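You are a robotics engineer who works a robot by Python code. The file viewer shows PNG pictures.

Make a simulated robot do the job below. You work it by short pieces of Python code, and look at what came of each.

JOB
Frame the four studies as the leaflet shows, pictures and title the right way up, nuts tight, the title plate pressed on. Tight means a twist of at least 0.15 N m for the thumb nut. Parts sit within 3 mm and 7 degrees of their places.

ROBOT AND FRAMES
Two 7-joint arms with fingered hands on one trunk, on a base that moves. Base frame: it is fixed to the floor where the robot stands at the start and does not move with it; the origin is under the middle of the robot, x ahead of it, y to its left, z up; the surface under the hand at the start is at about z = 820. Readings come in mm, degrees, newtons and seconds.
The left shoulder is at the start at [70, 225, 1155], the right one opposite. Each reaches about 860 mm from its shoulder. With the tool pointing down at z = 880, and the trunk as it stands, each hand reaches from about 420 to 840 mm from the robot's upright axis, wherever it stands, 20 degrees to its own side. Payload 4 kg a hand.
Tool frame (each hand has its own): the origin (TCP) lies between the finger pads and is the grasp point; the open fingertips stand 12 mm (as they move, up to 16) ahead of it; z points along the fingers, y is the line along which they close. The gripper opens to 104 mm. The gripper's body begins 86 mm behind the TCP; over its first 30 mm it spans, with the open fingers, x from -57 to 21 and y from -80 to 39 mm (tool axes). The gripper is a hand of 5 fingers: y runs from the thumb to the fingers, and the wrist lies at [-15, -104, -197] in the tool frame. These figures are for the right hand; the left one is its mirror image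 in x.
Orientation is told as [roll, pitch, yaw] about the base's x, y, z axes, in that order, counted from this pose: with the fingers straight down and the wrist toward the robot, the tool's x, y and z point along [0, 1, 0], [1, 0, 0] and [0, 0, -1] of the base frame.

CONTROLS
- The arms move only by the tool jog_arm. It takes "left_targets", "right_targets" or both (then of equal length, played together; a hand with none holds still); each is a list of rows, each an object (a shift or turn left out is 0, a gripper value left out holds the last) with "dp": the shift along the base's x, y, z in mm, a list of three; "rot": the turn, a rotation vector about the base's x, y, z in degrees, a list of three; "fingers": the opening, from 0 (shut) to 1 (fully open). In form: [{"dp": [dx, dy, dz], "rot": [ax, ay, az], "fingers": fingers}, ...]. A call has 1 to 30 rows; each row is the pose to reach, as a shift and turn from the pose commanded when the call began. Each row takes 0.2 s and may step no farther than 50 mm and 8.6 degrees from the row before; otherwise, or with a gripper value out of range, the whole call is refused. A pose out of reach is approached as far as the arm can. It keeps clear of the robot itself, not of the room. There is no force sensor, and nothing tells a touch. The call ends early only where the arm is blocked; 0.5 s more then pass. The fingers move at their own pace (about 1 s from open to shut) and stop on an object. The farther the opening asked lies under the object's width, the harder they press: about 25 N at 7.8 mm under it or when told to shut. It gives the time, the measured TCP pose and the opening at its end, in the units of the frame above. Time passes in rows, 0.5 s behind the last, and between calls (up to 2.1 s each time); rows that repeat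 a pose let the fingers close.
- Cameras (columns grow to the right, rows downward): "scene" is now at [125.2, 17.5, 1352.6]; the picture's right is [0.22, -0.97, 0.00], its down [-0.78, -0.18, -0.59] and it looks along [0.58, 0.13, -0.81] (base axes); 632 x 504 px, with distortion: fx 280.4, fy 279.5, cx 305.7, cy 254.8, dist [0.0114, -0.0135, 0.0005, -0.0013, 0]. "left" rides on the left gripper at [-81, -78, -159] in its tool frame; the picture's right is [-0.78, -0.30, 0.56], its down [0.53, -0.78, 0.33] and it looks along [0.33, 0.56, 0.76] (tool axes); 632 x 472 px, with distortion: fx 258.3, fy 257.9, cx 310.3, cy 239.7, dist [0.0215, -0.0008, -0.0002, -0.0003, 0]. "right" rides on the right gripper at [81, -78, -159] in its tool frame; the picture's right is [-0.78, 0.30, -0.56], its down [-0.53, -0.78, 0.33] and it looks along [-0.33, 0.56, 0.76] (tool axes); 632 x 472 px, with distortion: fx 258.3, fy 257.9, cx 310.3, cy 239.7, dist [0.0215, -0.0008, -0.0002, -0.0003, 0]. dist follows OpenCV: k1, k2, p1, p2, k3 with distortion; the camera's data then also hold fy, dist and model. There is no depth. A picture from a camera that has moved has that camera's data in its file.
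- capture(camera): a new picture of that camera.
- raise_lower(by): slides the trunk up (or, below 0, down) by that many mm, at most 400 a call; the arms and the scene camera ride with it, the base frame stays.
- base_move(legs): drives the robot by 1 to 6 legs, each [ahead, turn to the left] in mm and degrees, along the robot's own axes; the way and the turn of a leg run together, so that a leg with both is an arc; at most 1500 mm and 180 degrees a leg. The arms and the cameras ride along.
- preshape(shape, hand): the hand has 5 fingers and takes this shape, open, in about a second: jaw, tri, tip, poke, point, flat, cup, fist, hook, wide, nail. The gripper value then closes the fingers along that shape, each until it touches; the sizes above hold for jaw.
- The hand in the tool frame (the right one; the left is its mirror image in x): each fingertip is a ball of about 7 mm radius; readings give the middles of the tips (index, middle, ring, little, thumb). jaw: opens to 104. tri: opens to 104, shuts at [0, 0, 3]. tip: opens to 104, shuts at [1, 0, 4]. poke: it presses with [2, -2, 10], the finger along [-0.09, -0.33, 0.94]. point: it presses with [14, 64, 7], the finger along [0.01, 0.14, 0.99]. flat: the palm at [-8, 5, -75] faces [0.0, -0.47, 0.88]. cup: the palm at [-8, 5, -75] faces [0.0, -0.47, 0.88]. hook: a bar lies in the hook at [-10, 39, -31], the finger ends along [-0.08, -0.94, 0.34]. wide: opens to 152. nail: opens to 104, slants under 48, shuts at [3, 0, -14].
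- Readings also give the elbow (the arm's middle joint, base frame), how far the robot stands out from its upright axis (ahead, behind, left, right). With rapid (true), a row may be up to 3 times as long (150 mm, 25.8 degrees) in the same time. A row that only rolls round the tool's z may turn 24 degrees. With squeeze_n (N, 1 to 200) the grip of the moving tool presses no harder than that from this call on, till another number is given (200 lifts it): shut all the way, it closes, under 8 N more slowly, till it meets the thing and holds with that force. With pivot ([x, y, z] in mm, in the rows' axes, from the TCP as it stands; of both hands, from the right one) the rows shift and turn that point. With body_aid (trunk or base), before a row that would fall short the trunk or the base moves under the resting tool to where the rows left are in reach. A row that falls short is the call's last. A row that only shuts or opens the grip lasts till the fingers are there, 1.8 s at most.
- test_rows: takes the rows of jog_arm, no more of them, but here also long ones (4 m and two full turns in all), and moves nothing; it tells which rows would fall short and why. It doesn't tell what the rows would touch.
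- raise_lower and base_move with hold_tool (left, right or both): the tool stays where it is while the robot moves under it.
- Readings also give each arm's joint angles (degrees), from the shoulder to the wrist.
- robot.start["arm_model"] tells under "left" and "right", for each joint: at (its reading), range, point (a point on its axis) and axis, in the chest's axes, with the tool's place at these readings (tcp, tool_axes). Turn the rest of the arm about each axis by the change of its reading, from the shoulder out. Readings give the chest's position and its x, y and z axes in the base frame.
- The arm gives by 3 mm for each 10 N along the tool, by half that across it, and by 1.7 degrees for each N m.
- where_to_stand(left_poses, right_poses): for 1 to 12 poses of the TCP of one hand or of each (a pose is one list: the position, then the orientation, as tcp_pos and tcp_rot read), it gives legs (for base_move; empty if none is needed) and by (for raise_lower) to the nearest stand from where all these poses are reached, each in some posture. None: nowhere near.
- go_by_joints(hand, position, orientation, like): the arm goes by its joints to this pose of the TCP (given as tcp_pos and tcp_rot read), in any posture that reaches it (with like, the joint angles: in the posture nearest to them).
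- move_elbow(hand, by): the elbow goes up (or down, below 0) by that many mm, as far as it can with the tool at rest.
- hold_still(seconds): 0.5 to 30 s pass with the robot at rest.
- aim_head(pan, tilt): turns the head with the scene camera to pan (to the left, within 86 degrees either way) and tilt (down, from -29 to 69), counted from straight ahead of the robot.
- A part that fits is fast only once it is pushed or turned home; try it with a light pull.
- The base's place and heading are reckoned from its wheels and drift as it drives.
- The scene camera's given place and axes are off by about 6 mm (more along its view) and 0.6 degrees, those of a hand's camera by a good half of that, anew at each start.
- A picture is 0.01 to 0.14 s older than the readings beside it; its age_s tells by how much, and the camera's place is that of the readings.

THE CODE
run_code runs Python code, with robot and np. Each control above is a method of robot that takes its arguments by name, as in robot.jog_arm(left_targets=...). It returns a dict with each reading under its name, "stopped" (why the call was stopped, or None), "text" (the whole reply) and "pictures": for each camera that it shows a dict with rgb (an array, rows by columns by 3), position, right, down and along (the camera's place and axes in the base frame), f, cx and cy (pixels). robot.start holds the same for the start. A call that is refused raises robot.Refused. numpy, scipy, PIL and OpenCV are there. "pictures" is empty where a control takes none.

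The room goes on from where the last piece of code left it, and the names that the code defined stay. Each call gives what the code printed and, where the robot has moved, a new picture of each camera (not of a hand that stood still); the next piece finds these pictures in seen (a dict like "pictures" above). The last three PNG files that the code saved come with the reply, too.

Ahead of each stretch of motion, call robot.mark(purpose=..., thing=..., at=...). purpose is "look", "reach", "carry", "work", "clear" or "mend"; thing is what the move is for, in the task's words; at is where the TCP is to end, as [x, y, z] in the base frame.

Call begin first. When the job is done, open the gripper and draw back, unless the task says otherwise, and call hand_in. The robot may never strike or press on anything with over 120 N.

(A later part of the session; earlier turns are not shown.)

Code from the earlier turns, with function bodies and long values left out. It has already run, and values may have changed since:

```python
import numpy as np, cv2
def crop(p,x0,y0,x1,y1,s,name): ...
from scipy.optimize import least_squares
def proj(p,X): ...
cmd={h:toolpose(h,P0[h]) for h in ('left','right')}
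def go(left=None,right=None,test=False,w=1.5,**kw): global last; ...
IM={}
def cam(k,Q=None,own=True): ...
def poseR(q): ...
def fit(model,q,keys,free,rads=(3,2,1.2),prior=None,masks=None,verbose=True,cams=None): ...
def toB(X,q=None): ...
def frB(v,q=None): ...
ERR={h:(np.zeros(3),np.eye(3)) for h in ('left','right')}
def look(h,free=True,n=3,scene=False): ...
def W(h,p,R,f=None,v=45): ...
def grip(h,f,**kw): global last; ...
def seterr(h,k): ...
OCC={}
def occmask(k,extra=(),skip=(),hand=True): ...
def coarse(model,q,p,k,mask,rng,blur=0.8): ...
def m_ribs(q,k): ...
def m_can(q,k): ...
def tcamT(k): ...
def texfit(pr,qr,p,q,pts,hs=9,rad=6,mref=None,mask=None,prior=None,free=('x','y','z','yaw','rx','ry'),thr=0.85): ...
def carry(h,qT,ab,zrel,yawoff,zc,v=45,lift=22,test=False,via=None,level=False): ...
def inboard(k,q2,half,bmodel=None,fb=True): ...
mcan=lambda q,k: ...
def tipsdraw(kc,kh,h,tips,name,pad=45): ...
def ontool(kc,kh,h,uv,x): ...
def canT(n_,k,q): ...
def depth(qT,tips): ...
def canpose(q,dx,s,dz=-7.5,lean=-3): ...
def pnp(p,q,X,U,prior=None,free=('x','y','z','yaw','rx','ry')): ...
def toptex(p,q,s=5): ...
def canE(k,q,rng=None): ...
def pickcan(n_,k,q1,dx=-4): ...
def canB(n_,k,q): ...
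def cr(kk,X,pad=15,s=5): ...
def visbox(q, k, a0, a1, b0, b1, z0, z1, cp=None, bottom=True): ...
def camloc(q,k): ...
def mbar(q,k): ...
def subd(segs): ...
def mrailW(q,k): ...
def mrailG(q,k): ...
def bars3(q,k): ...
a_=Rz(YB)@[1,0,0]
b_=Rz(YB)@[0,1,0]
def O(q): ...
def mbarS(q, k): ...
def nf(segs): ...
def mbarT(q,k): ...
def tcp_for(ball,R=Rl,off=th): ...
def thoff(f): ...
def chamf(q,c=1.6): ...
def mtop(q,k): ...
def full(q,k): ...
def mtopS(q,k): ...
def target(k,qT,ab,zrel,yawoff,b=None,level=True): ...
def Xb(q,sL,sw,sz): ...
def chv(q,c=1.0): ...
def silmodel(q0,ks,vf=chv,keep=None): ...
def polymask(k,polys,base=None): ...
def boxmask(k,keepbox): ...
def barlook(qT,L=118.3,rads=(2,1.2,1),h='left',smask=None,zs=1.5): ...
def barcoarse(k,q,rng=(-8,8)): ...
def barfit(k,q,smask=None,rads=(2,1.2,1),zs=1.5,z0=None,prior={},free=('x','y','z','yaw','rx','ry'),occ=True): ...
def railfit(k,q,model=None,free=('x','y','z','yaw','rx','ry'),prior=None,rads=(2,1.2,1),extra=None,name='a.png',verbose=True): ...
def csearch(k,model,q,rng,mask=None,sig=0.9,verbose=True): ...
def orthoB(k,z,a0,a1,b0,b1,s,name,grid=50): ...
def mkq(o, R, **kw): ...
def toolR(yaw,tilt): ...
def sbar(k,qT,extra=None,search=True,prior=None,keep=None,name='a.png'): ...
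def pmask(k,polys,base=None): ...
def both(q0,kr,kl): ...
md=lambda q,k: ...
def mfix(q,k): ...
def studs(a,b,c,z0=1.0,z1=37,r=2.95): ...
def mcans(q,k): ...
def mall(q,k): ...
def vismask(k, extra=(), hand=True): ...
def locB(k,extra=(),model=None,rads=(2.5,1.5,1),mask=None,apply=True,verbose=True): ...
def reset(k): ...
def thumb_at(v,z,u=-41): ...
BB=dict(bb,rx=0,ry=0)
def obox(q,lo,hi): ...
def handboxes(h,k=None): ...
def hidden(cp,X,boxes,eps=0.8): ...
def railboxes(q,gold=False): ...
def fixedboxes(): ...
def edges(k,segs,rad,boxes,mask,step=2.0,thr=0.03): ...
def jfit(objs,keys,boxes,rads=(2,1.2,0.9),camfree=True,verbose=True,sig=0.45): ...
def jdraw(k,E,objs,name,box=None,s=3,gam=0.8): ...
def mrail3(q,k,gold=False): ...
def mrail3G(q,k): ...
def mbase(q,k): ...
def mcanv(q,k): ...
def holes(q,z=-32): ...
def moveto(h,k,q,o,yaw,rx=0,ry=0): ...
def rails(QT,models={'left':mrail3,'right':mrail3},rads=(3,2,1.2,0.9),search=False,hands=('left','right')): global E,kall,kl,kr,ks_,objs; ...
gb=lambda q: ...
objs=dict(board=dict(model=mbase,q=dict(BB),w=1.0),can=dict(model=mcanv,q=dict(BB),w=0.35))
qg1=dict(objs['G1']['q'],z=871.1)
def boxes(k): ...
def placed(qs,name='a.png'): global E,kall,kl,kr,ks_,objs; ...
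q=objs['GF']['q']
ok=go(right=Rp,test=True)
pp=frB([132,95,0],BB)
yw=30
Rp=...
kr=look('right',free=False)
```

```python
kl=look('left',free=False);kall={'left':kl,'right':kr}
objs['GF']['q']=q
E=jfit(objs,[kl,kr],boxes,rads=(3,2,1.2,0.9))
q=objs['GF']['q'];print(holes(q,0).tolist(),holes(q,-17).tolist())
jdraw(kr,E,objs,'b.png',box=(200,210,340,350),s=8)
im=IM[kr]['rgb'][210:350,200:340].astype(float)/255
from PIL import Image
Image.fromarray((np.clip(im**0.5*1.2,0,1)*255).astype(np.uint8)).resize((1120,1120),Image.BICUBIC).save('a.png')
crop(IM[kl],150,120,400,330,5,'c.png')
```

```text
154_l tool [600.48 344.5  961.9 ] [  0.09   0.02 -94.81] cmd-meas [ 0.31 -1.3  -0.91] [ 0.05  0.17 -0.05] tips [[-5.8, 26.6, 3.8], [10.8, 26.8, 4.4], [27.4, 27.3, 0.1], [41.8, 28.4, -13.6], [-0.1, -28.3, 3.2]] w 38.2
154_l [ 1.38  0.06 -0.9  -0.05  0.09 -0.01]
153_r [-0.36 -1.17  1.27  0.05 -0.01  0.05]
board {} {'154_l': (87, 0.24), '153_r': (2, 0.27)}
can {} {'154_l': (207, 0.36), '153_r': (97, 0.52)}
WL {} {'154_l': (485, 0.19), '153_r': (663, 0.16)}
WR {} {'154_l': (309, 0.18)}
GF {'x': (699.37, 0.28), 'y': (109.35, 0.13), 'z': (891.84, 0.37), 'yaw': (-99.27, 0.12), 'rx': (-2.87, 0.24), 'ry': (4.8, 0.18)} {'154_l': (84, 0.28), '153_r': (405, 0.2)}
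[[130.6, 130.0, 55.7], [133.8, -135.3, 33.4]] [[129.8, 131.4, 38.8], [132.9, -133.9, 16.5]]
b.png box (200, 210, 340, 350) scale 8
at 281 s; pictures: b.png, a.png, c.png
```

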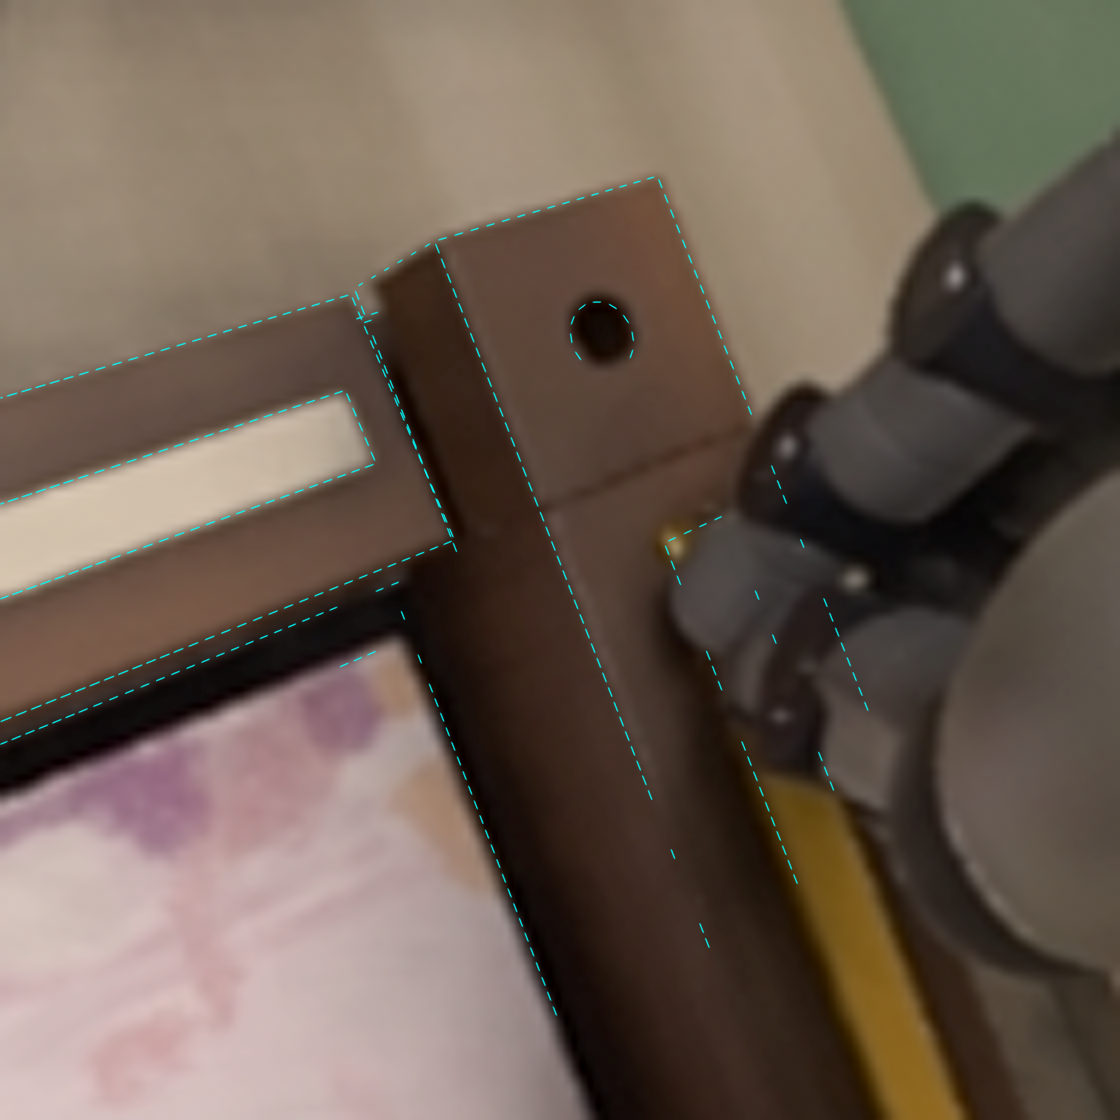

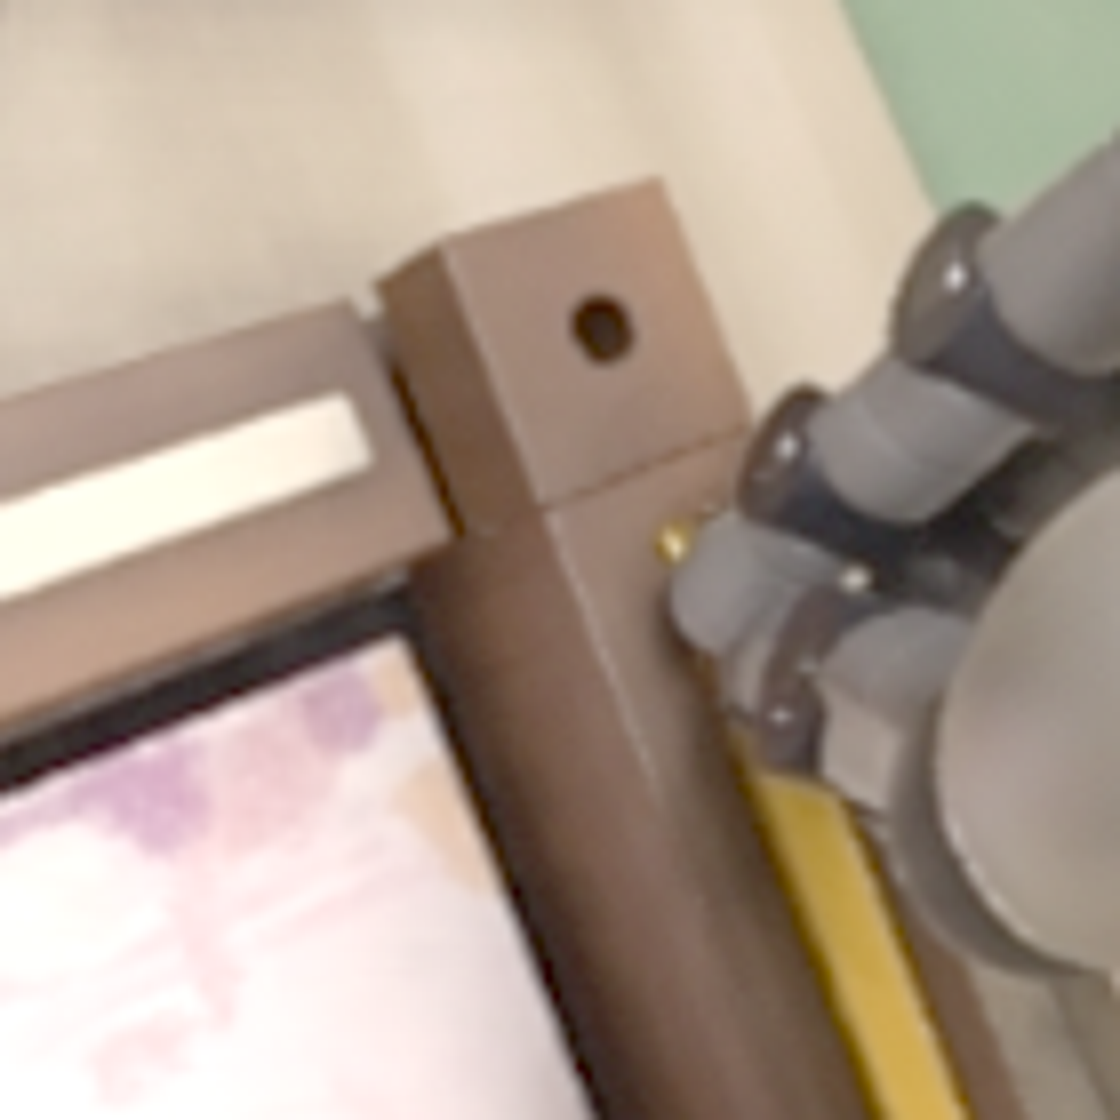

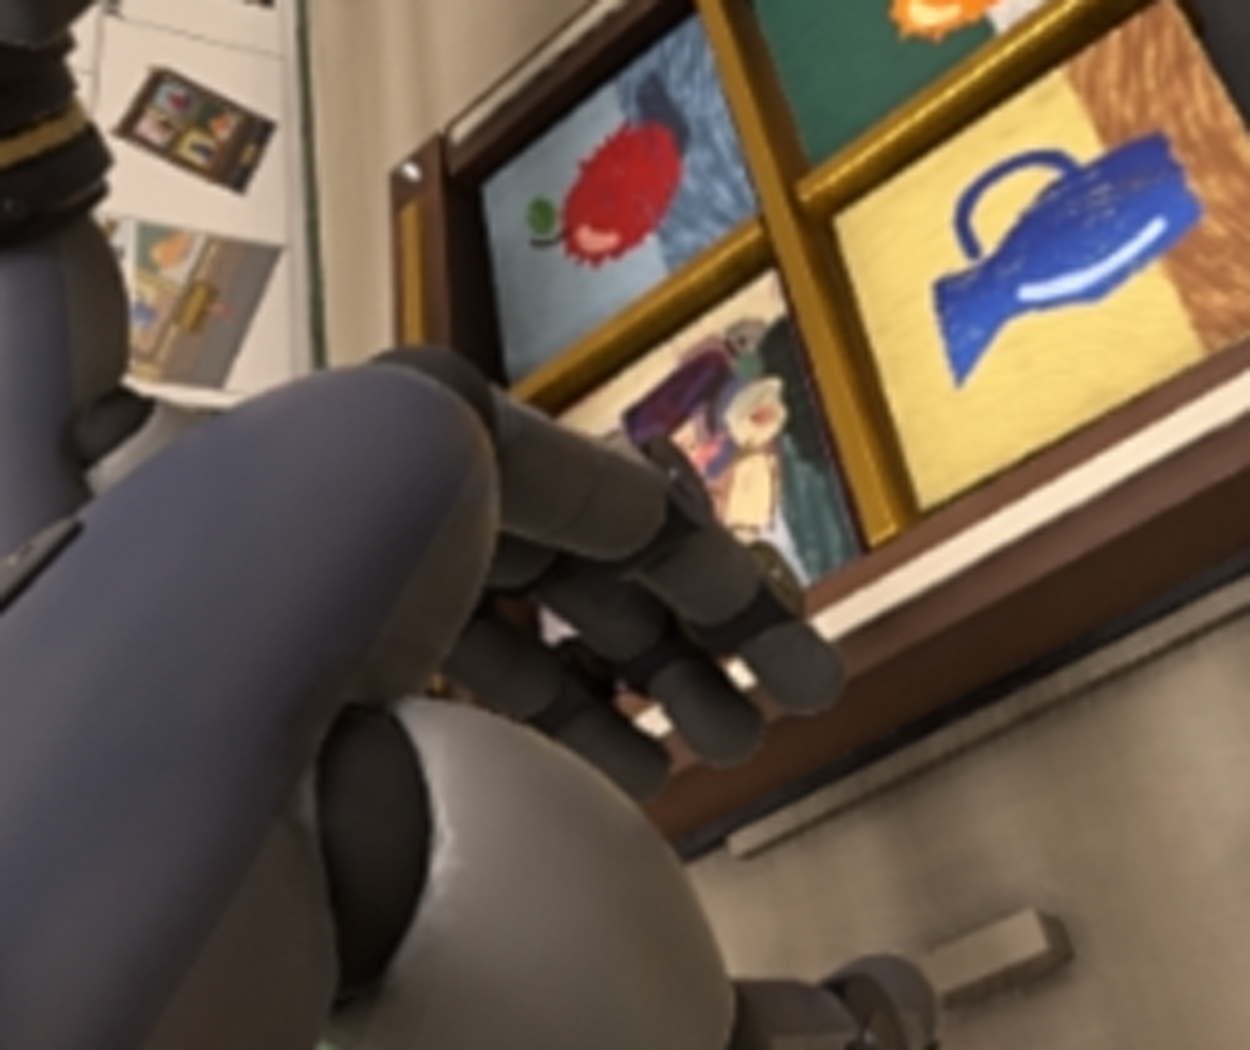

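```python
def zoom(k,P,r=22,s=12,gam=0.6):
    u=proj(cam(k),np.array([P]))[0];x0,y0=int(u[0])-r,int(u[1])-r
    im=IM[k]['rgb'][max(y0,0):y0+2*r,max(x0,0):x0+2*r].astype(float)/255
    im=Image.fromarray((np.clip(im**gam*1.05,0,1)*255).astype(np.uint8)).resize((im.shape[1]*s,im.shape[0]*s),Image.BICUBIC)
    return im,(max(x0,0),max(y0,0))
from PIL import ImageDraw
tiles=[]
for k,ab in (('141_l',(-133,133)),('140_r',(-133,-133)),('142_r',(-133,-133)),('144_r',(-133,-133)),('135_l',(-133,-133)),('143_l',(-133,133))):
    im,(x0,y0)=zoom(k,frB([ab[0],ab[1],32],BB),r=18,s=12)
    d=ImageDraw.Draw(im)
    for z in (40.5,):
        c=np.array([frB([ab[0]+3*np.cos(t),ab[1]+3*np.sin(t),z],BB) for t in np.linspace(0,2*np.pi,13)])
        u=(proj(cam(k),c)-[x0,y0]+0.5)*12
        for p in u: d.ellipse([p[0]-1.5,p[1]-1.5,p[0]+1.5,p[1]+1.5],fill=(0,255,255))
    tiles.append(im)
S=Image.new('RGB',(432*3,432*2))
for i,t in enumerate(tiles): S.paste(t,((i%3)*432,(i//3)*432))
S.save('a.png')
crop(IM['144_r'],100,140,220,250,10,'b.png')
```

```text
at 281 s; pictures: a.png, b.png
```

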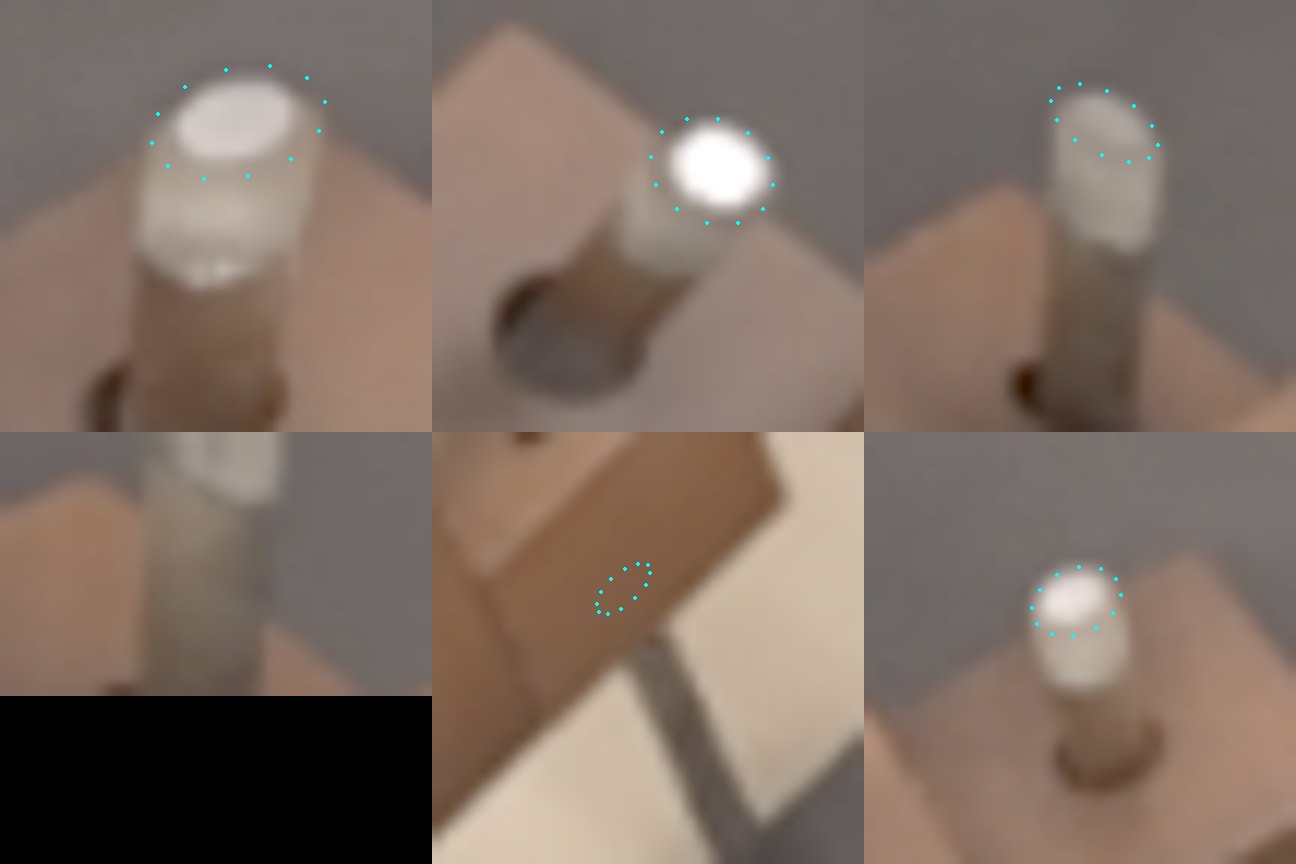

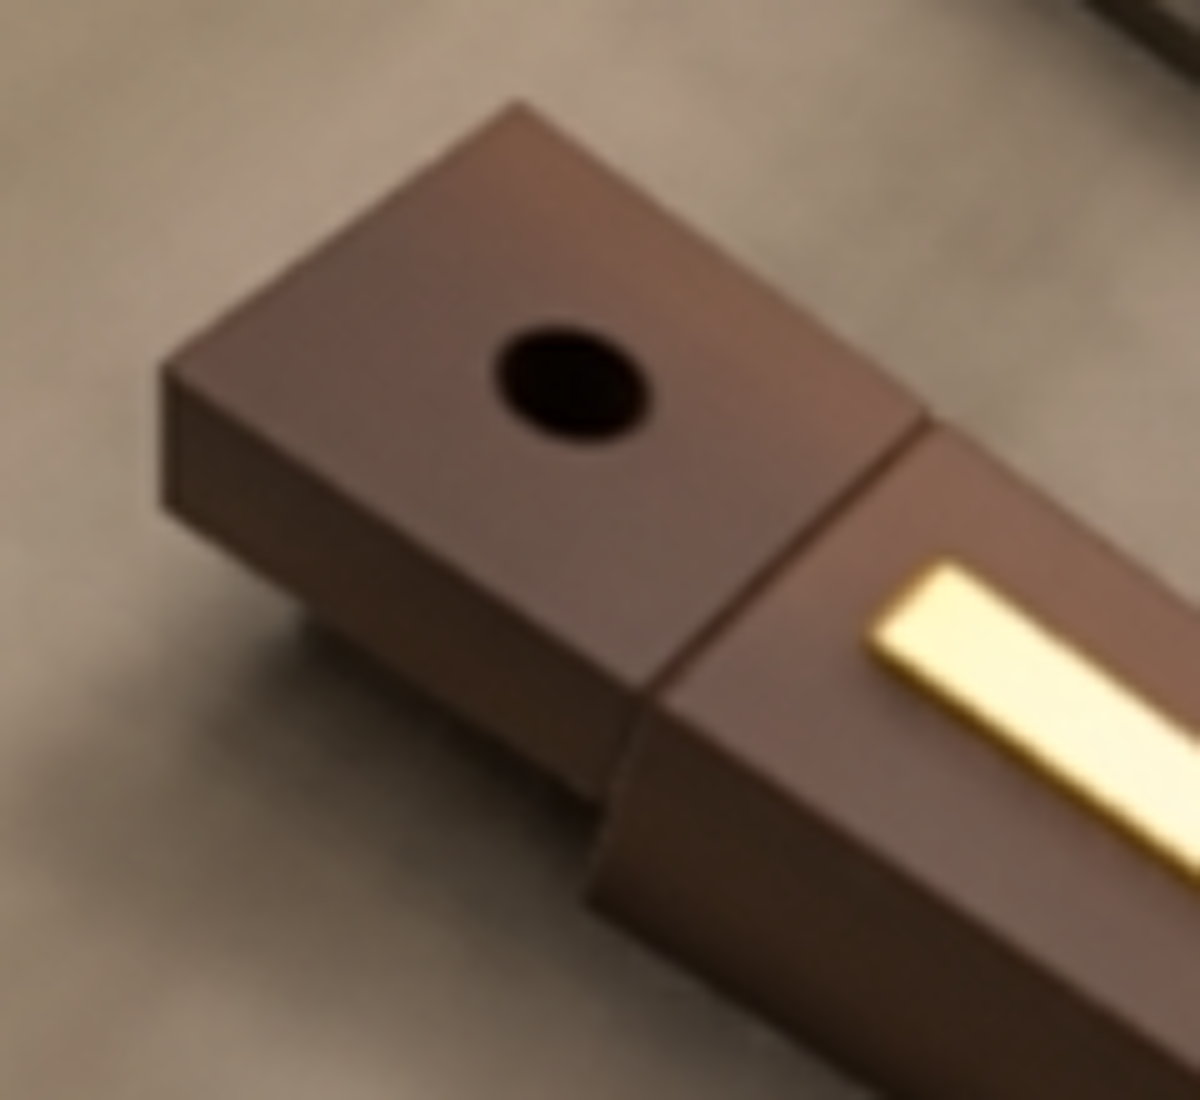

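```python
q144=fit(mrailG,dict(qg1,x=602.94,y=-119.89,yaw=-14.39),['144_r'],('x','y','yaw'),rads=(2,1.2,1),masks={'144_r':occmask('144_r',skip=tuple(OCC))})
def solvez(k,q,xy,uv):
    zs=np.linspace(-40,2,421);P=O(q)+np.array([[xy[0],xy[1],z] for z in zs])@poseR(q).T
    d=np.linalg.norm(proj(cam(k),P)-uv,axis=1);return zs[d.argmin()].round(1),d.min().round(2)
for xy,uv in (((-147,-13.6),(116.0,176.3)),((-147,-13.6),(116.0,190.4)),((-118.2,-13.6),(159.7,220.0)),((-118.2,-13.8),(158.2,229.6))):
    print(xy,solvez('144_r',q144,xy,np.array(uv)))
```

```text
{'x': (602.18, 0.04), 'y': (-119.31, 0.03), 'yaw': (-14.78, 0.02)} {'144_r': (418, 0.11)}
(-147, -13.6) (np.float64(-0.6), np.float64(0.51))
(-147, -13.6) (np.float64(-16.8), np.float64(0.44))
(-118.2, -13.6) (np.float64(-16.7), np.float64(1.46))
(-118.2, -13.8) (np.float64(-32.0), np.float64(0.33))
at 281 s; pictures: none, as the robot has not moved
```

```python
pts={'top inner':((175,320),(442,243)),'top outer':((388,155),(660,177)),'bottom inner':((157,402),(378,286)),'hole':((427,340),(603,328)),'white outer':((140,430),(350,297)),'white inner':((416,608),(452,542)),'seam inner':((480,540),(545,510)),'seam outer':((641,364),(748,432))}
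for n,(u1,u2) in pts.items():
    a=np.array(u1)/6+[90,120]-0.5;b=np.array(u2)/8+[200,210]-0.5
    X=least_squares(lambda X:np.r_[proj(cam('151_r'),X[None])[0]-a,proj(cam('153_r'),X[None])[0]-b],np.array([720,240,895.]))
    print(n,toB(X.x,BB).round(1),np.abs(X.fun).max().round(2))
```

```text
top inner [119.5 144.3  54.2] 0.38
top outer [145.4 144.2  55.6] 0.2
bottom inner [119.7 145.3  38.1] 0.21
hole [134.6 131.7  50.4] 0.07
white outer [118.9 146.   32.8] 0.03
white inner [118.7 118.3  33.3] 0.34
seam inner [122.3 116.7  46.6] 0.07
seam outer [144.2 116.3  54.3] 0.79
at 281 s; pictures: none, as the robot has not moved
```

```python
p=cmd['right'][0].copy();A=np.r_[a_[:2],0];B=np.r_[b_[:2],0]
go(right=[(p+[0,0,4],cmd['right'][1],0,2),(p+[0,0,4]+3*A+1*B,cmd['right'][1],0,0.6)])
kr=look('right',free=False)
crop(IM[kr],200,210,340,350,8,'a.png')
```

```text
right cmd [720.9 206.  908.8] [-0.1 -0.1 30. ] read [718.2, 207.5, 912.4] [0.0, -0.4, 30.1] grip 0.0 q [63.9, -15.3, -86.1, 46.4, 39.2, -50.7, 43.5] t 282.8
155_r tool [719.35 207.   912.49] [ 0.03 -0.39 30.  ] cmd-meas [ 1.51 -1.01 -3.73] [-0.3   0.22  0.03] tips [[6.6, 2.1, 3.7], [-9.1, 1.4, 3.4], [-27.4, 4.1, -0.3], [-43.1, 4.8, -11.9], [-0.8, -1.8, 0.7]] w 0.0
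at 283 s; pictures: scene, a.png
```

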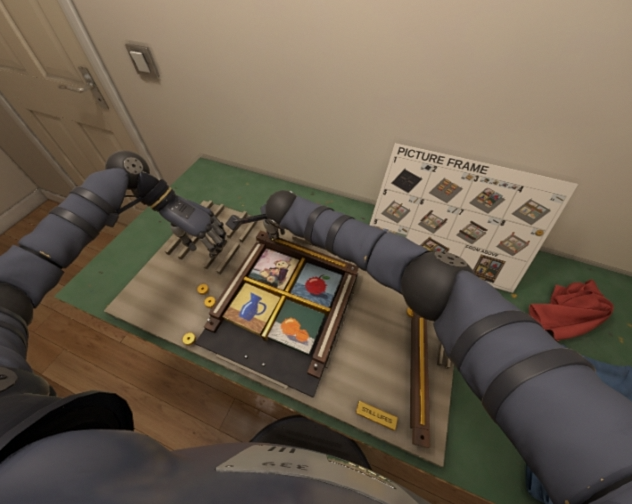

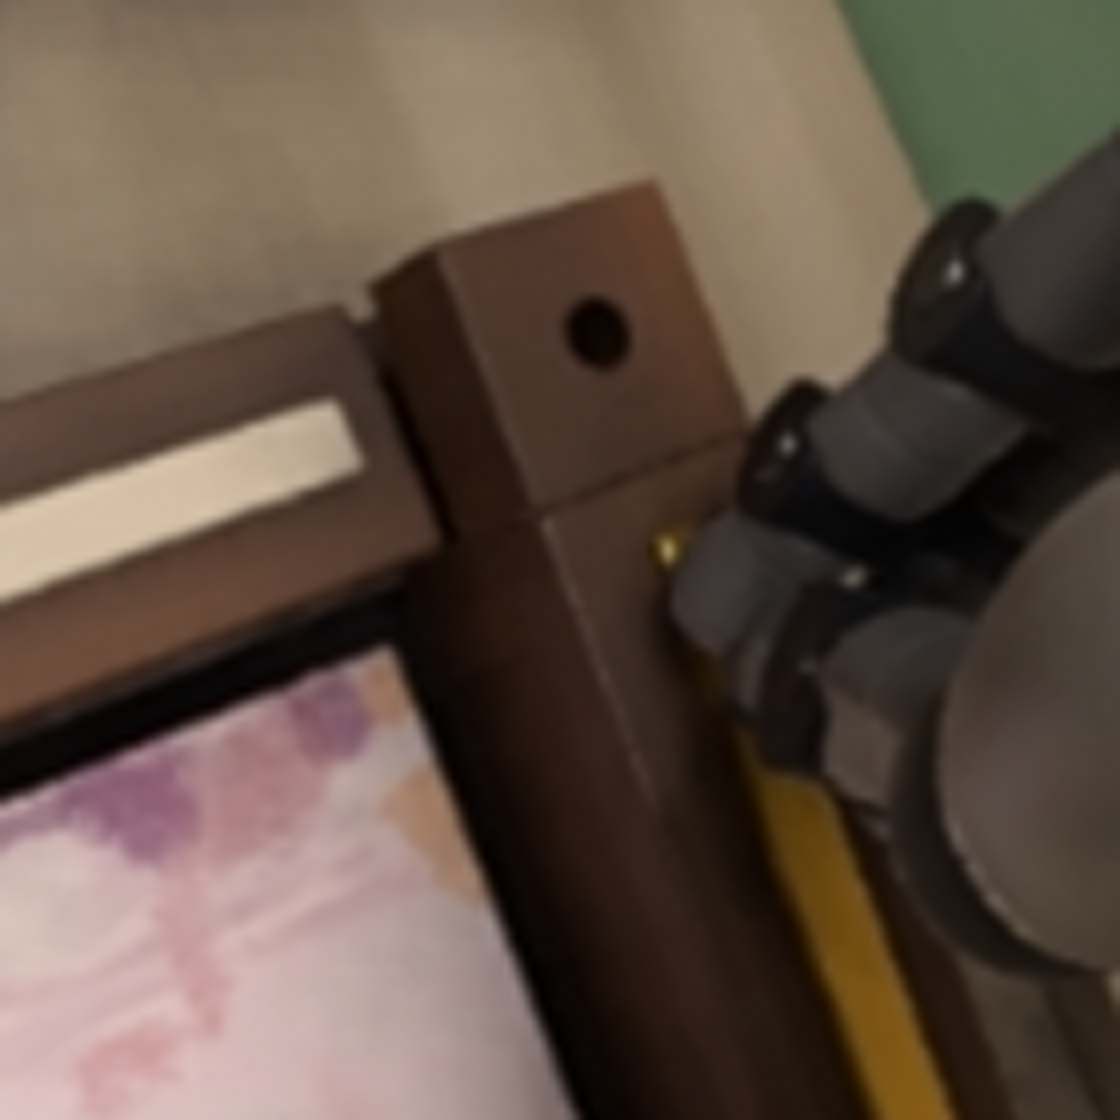

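```python
tiles=[]
for k,ab in (('141_l',(133,133)),('140_r',(133,133)),('142_r',(133,133)),('145_r',(133,133)),('147_r',(133,133)),('142_s',(133,133))):
    im,(x0,y0)=zoom(k,frB([ab[0],ab[1],28],BB),r=18,s=12,gam=0.5)
    d=ImageDraw.Draw(im)
    for z in (40.5,33,16.3):
        c=np.array([frB([ab[0]+3*np.cos(t),ab[1]+3*np.sin(t),z],BB) for t in np.linspace(0,2*np.pi,13)])
        u=(proj(cam(k),c)-[x0,y0]+0.5)*12
        for p in u: d.ellipse([p[0]-1.5,p[1]-1.5,p[0]+1.5,p[1]+1.5],fill=(0,255,255))
    tiles.append(im)
S=Image.new('RGB',(432*3,432*2))
for i,t in enumerate(tiles): S.paste(t,((i%3)*432,(i//3)*432))
S.save('a.png')
im=IM['149_r']['rgb'][140:290,100:250].astype(float)/255
Image.fromarray((np.clip(im**0.45*1.15,0,1)*255).astype(np.uint8)).resize((1050,1050),Image.BICUBIC).save('b.png')
im=IM['151_r']['rgb'][140:290,100:250].astype(float)/255
Image.fromarray((np.clip(im**0.45*1.15,0,1)*255).astype(np.uint8)).resize((1050,1050),Image.BICUBIC).save('c.png')
```

```text
at 283 s; pictures: a.png, b.png, c.png
```

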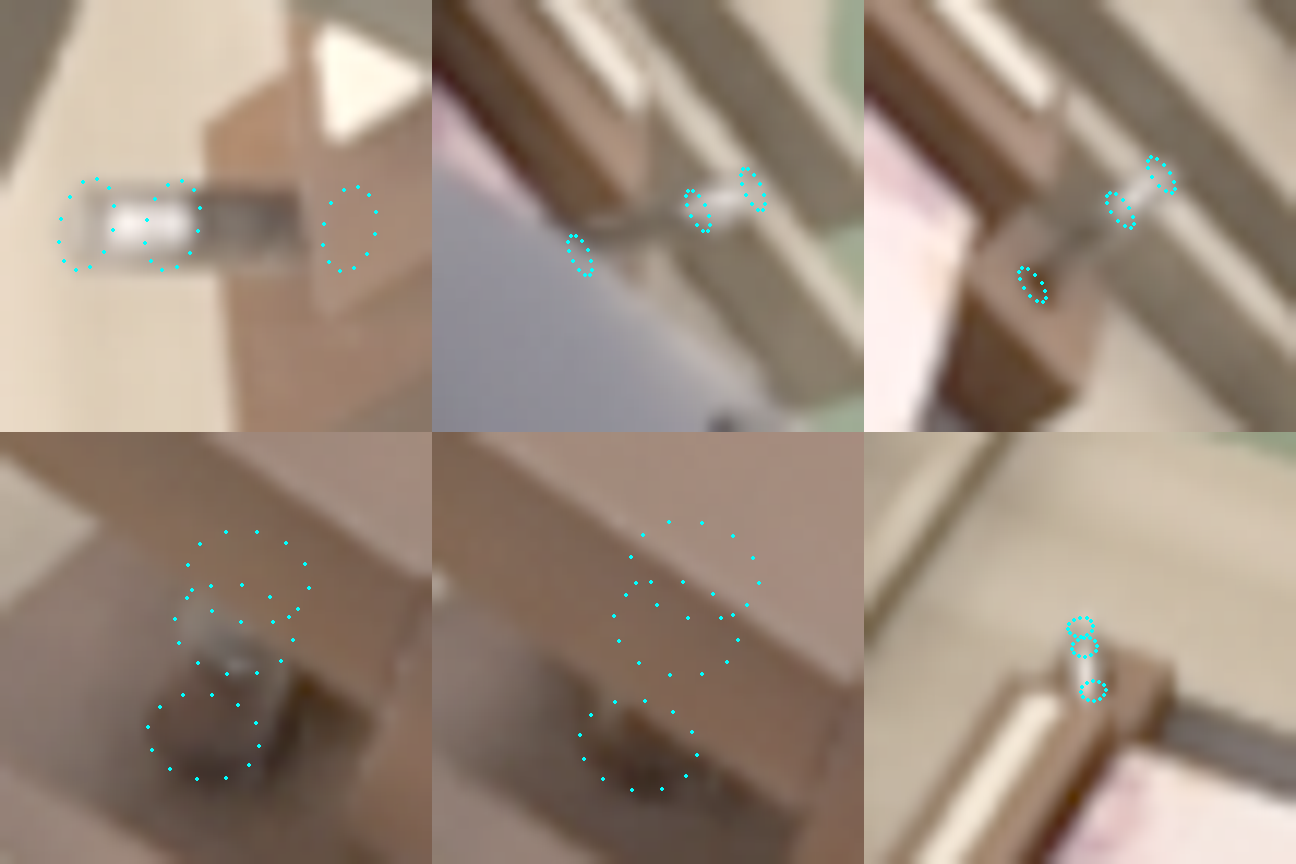

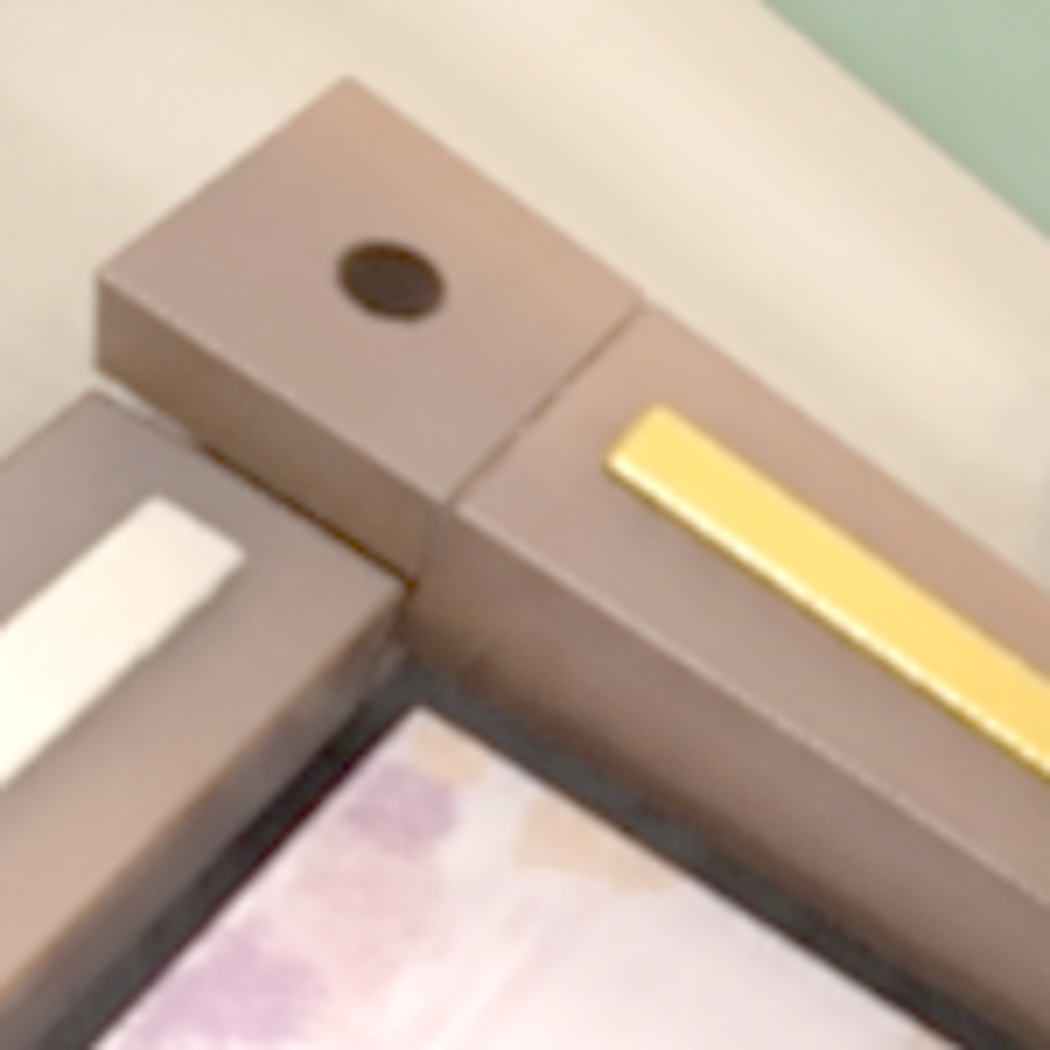

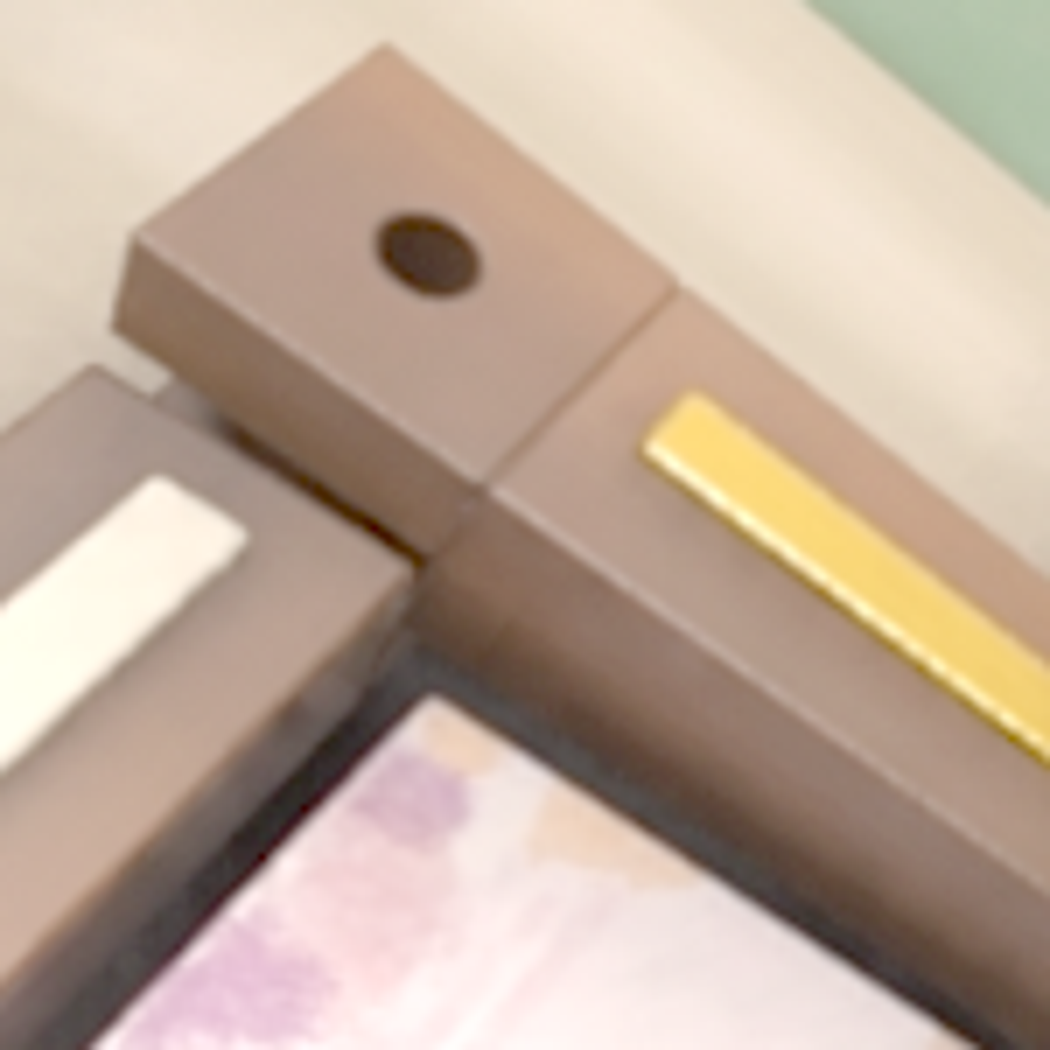

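```python
ERR['right']=(np.array([0.5,0.5,-1.3]),ERR['right'][1])
pp=frB([133.3,-45,0],BB);yw=-6.6
Rp=[(cmd['right'][0]+[0,0,18],cmd['right'][1],0.1,12),W('right',[pp[0]+10,pp[1]+55,925],8,0.42,22),W('right',[pp[0],pp[1],910],yw,0.42,18)]
if go(right=Rp,test=True):
    robot.mark(purpose='mend',thing='far gold-striped rail, regrip to level it',at=[float(pp[0]),float(pp[1]),885.])
    go(right=Rp)
    placed({'GF':dict(q,rx=-1,ry=4.2,x=700.4,y=110,z=891.2,yaw=-99.8)})
```

```text
11 rows: every row is in reach
right cmd [693.6  67.9 908.7] [-0.1 -0.1 -6.6] read [694.3, 66.5, 909.6] [0.0, -0.3, -6.7] grip 42.1 q [59.6, 3.5, -85.9, 77.4, 22.6, -80.5, 85.3] t 285.4
156_r tool [693.16  66.41 909.74] [ 0.15 -0.4  -6.76] cmd-meas [ 0.46  1.53 -1.04] [-0.18  0.32  0.18] tips [[6.5, 28.5, 3.6], [-10.6, 29.5, 4.4], [-28.4, 28.7, -0.5], [-43.5, 32.2, -12.7], [0.3, -30.1, 3.1]] w 42.1
157_l tool [602.22 344.13 961.27] [ -0.01   0.01 -94.86] cmd-meas [-1.44 -0.93 -0.28] [0.05 0.07 0.01] tips [[-5.8, 26.6, 3.8], [10.8, 26.8, 4.4], [27.4, 27.3, 0.1], [41.8, 28.4, -13.6], [-0.1, -28.3, 3.2]] w 38.2
157_l [ 0.41  0.4  -0.98 -0.06  0.09  0.01]
156_r [ 0.06  0.75 -0.3   0.02 -0.    0.16]
156_s [ 0.81 -0.09  0.07 -0.03  0.03  0.05]
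board {} {'157_l': (91, 0.19), '156_s': (39, 0.45)}
can {} {'157_l': (210, 0.42), '156_r': (59, 0.37), '156_s': (233, 0.51)}
WL {} {'157_l': (482, 0.21), '156_r': (104, 0.39), '156_s': (231, 0.18)}
WR {} {'157_l': (297, 0.2), '156_r': (229, 0.3), '156_s': (285, 0.2)}
GF {'x': (702.48, 0.15), 'y': (111.53, 0.24), 'z': (888.41, 0.18), 'yaw': (-100.29, 0.07), 'rx': (-0.78, 0.21), 'ry': (3.15, 0.14)} {'157_l': (66, 0.31), '156_r': (778, 0.13), '156_s': (56, 0.37)}
GF [[135.7, 132.9, 48.4], [134.1, -132.9, 33.8]]
a.png box (0, 0, 632, 472) scale 2
b.png box (0, 0, 632, 472) scale 2
at 285 s; pictures: scene, right, a.png, b.png
```

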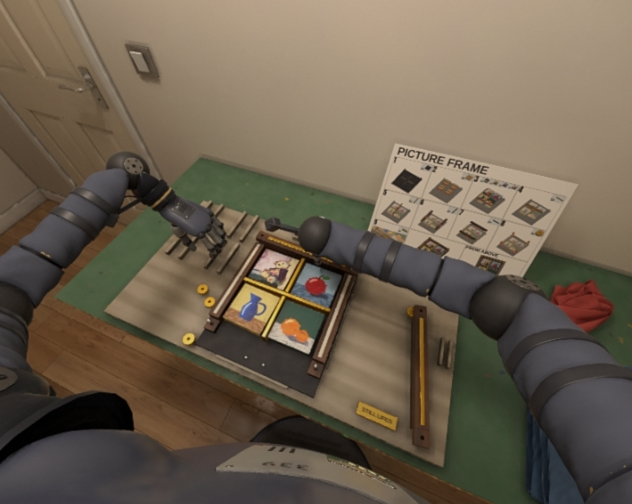

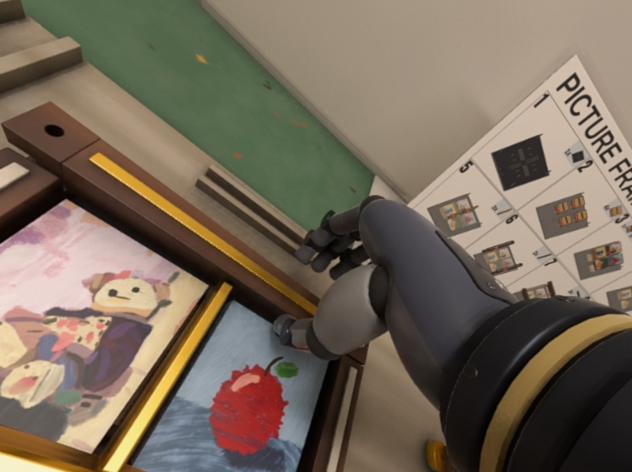

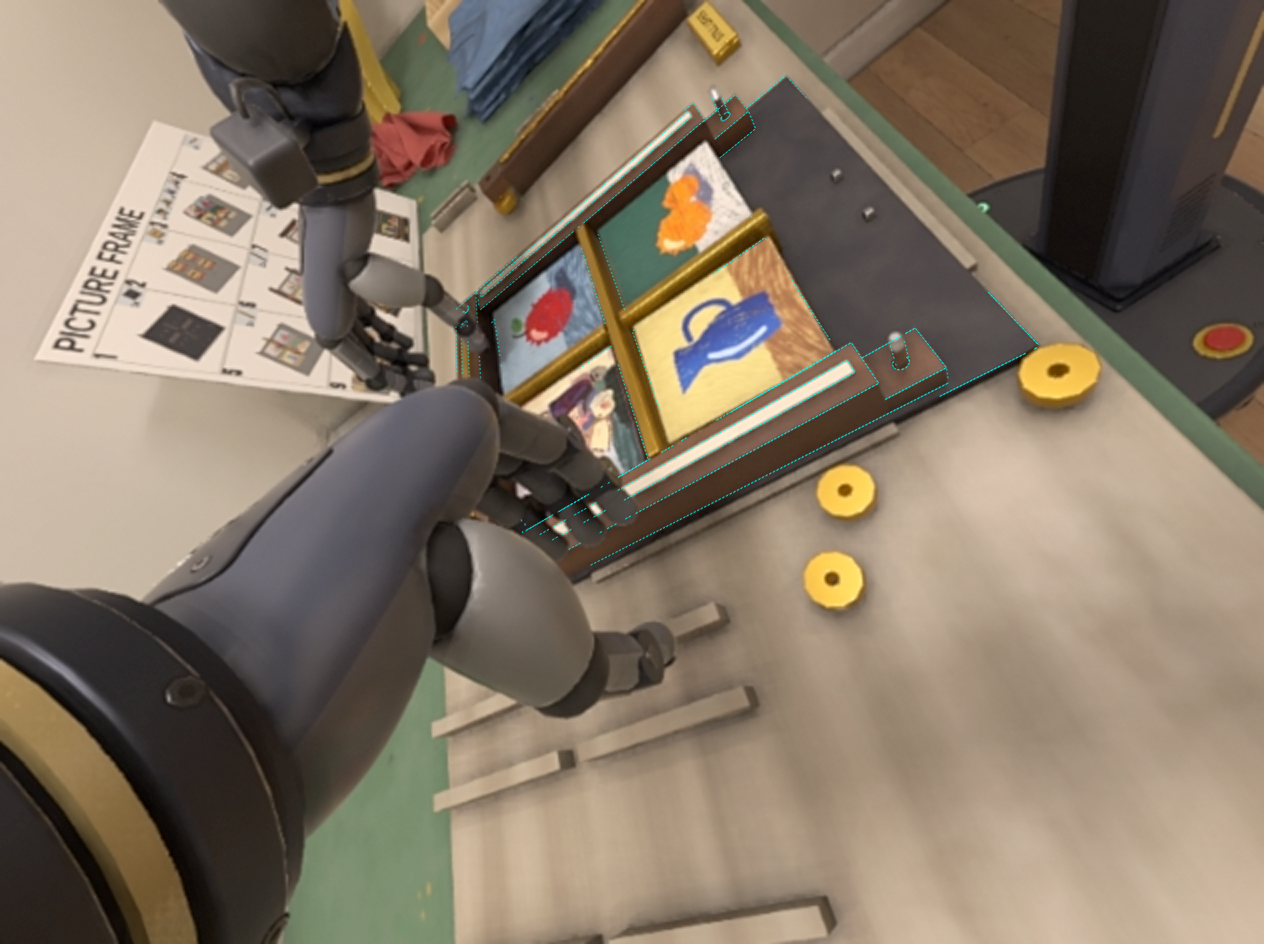

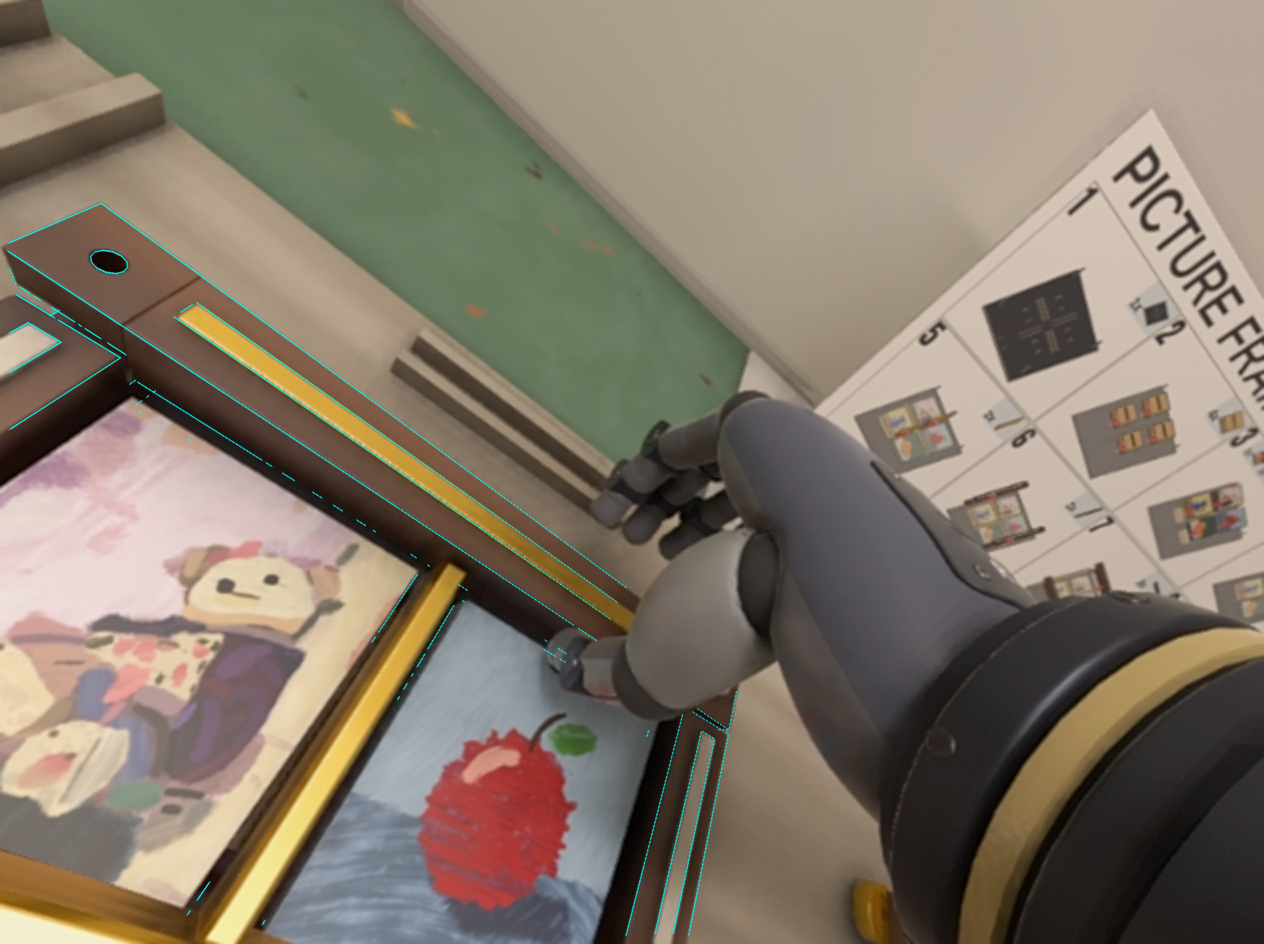

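```python
ERR['right']=(np.array([0.4,0.9,-1.0]),ERR['right'][1])
go(right=[W('right',[pp[0],pp[1],884.5],yw,0.42,9)])
grip('right',0)
go(right=[(cmd['right'][0]+[0,0,6],cmd['right'][1],0,2)])
placed({'GF':dict(q,rx=0,ry=2,x=700.6,y=111.5,z=891.2,yaw=-99.9)})
```

```text
right cmd [693.5  68.3 883.5] [-0.1 -0.1 -6.6] read [693.0, 69.1, 885.5] [0.1, -0.3, -6.6] grip 42.1 q [57.6, 2.6, -86.6, 74.3, 20.8, -77.7, 85.5] t 286.6
right grip 20.1 [[5.4, 18.2, 3.6], [-10.8, 16.7, 4.1], [-27.1, 16.2, 0.7], [-43.8, 13.9, -11.4], [-0.2, -18.6, 2.9]] [693.6, 68.3, 884.3] None t 288.3
right cmd [693.5  68.3 889.5] [-0.1 -0.1 -6.6] read [693.1, 67.4, 888.3] [0.1, -0.4, -6.4] grip 19.9 q [58.7, 3.0, -87.7, 75.1, 22.0, -77.9, 86.1] t 289.5
158_r tool [692.81  67.28 888.41] [ 0.09 -0.32 -6.25] cmd-meas [0.71 1.06 1.09] [-0.13  0.22 -0.33] tips [[5.4, 18.2, 3.6], [-10.8, 16.7, 4.1], [-26.6, 16.1, -0.2], [-43.8, 13.9, -11.4], [-0.2, -18.6, 2.9]] w 19.9
159_l tool [602.14 344.52 961.29] [ -0.     0.01 -94.86] cmd-meas [-1.36 -1.32 -0.3 ] [0.05 0.07 0.  ] tips [[-5.8, 26.6, 3.8], [10.8, 26.8, 4.4], [27.4, 27.3, 0.1], [41.8, 28.4, -13.6], [-0.1, -28.3, 3.2]] w 38.2
159_l [ 0.6   0.53 -1.1  -0.06  0.1   0.03]
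158_r [ 0.22  0.22 -0.26 -0.03  0.01  0.05]
158_s [ 0.9  -0.07 -0.14 -0.02  0.02  0.04]
board {} {'159_l': (84, 0.17), '158_s': (36, 0.5)}
can {} {'159_l': (198, 0.43), '158_r': (129, 0.51), '158_s': (221, 0.49)}
WL {} {'159_l': (481, 0.2), '158_r': (91, 0.46), '158_s': (224, 0.18)}
WR {} {'159_l': (298, 0.2), '158_r': (221, 0.26), '158_s': (283, 0.2)}
GF {'x': (701.44, 0.14), 'y': (110.5, 0.24), 'z': (891.16, 0.15), 'yaw': (-100.44, 0.07), 'rx': (-1.07, 0.18), 'ry': (2.43, 0.13)} {'159_l': (55, 0.22), '158_r': (853, 0.14), '158_s': (22, 0.31)}
GF [[135.2, 131.8, 49.5], [132.9, -134.1, 38.2]]
a.png box (0, 0, 632, 472) scale 2
b.png box (0, 0, 632, 472) scale 2
at 290 s; pictures: scene, right, a.png, b.png
```

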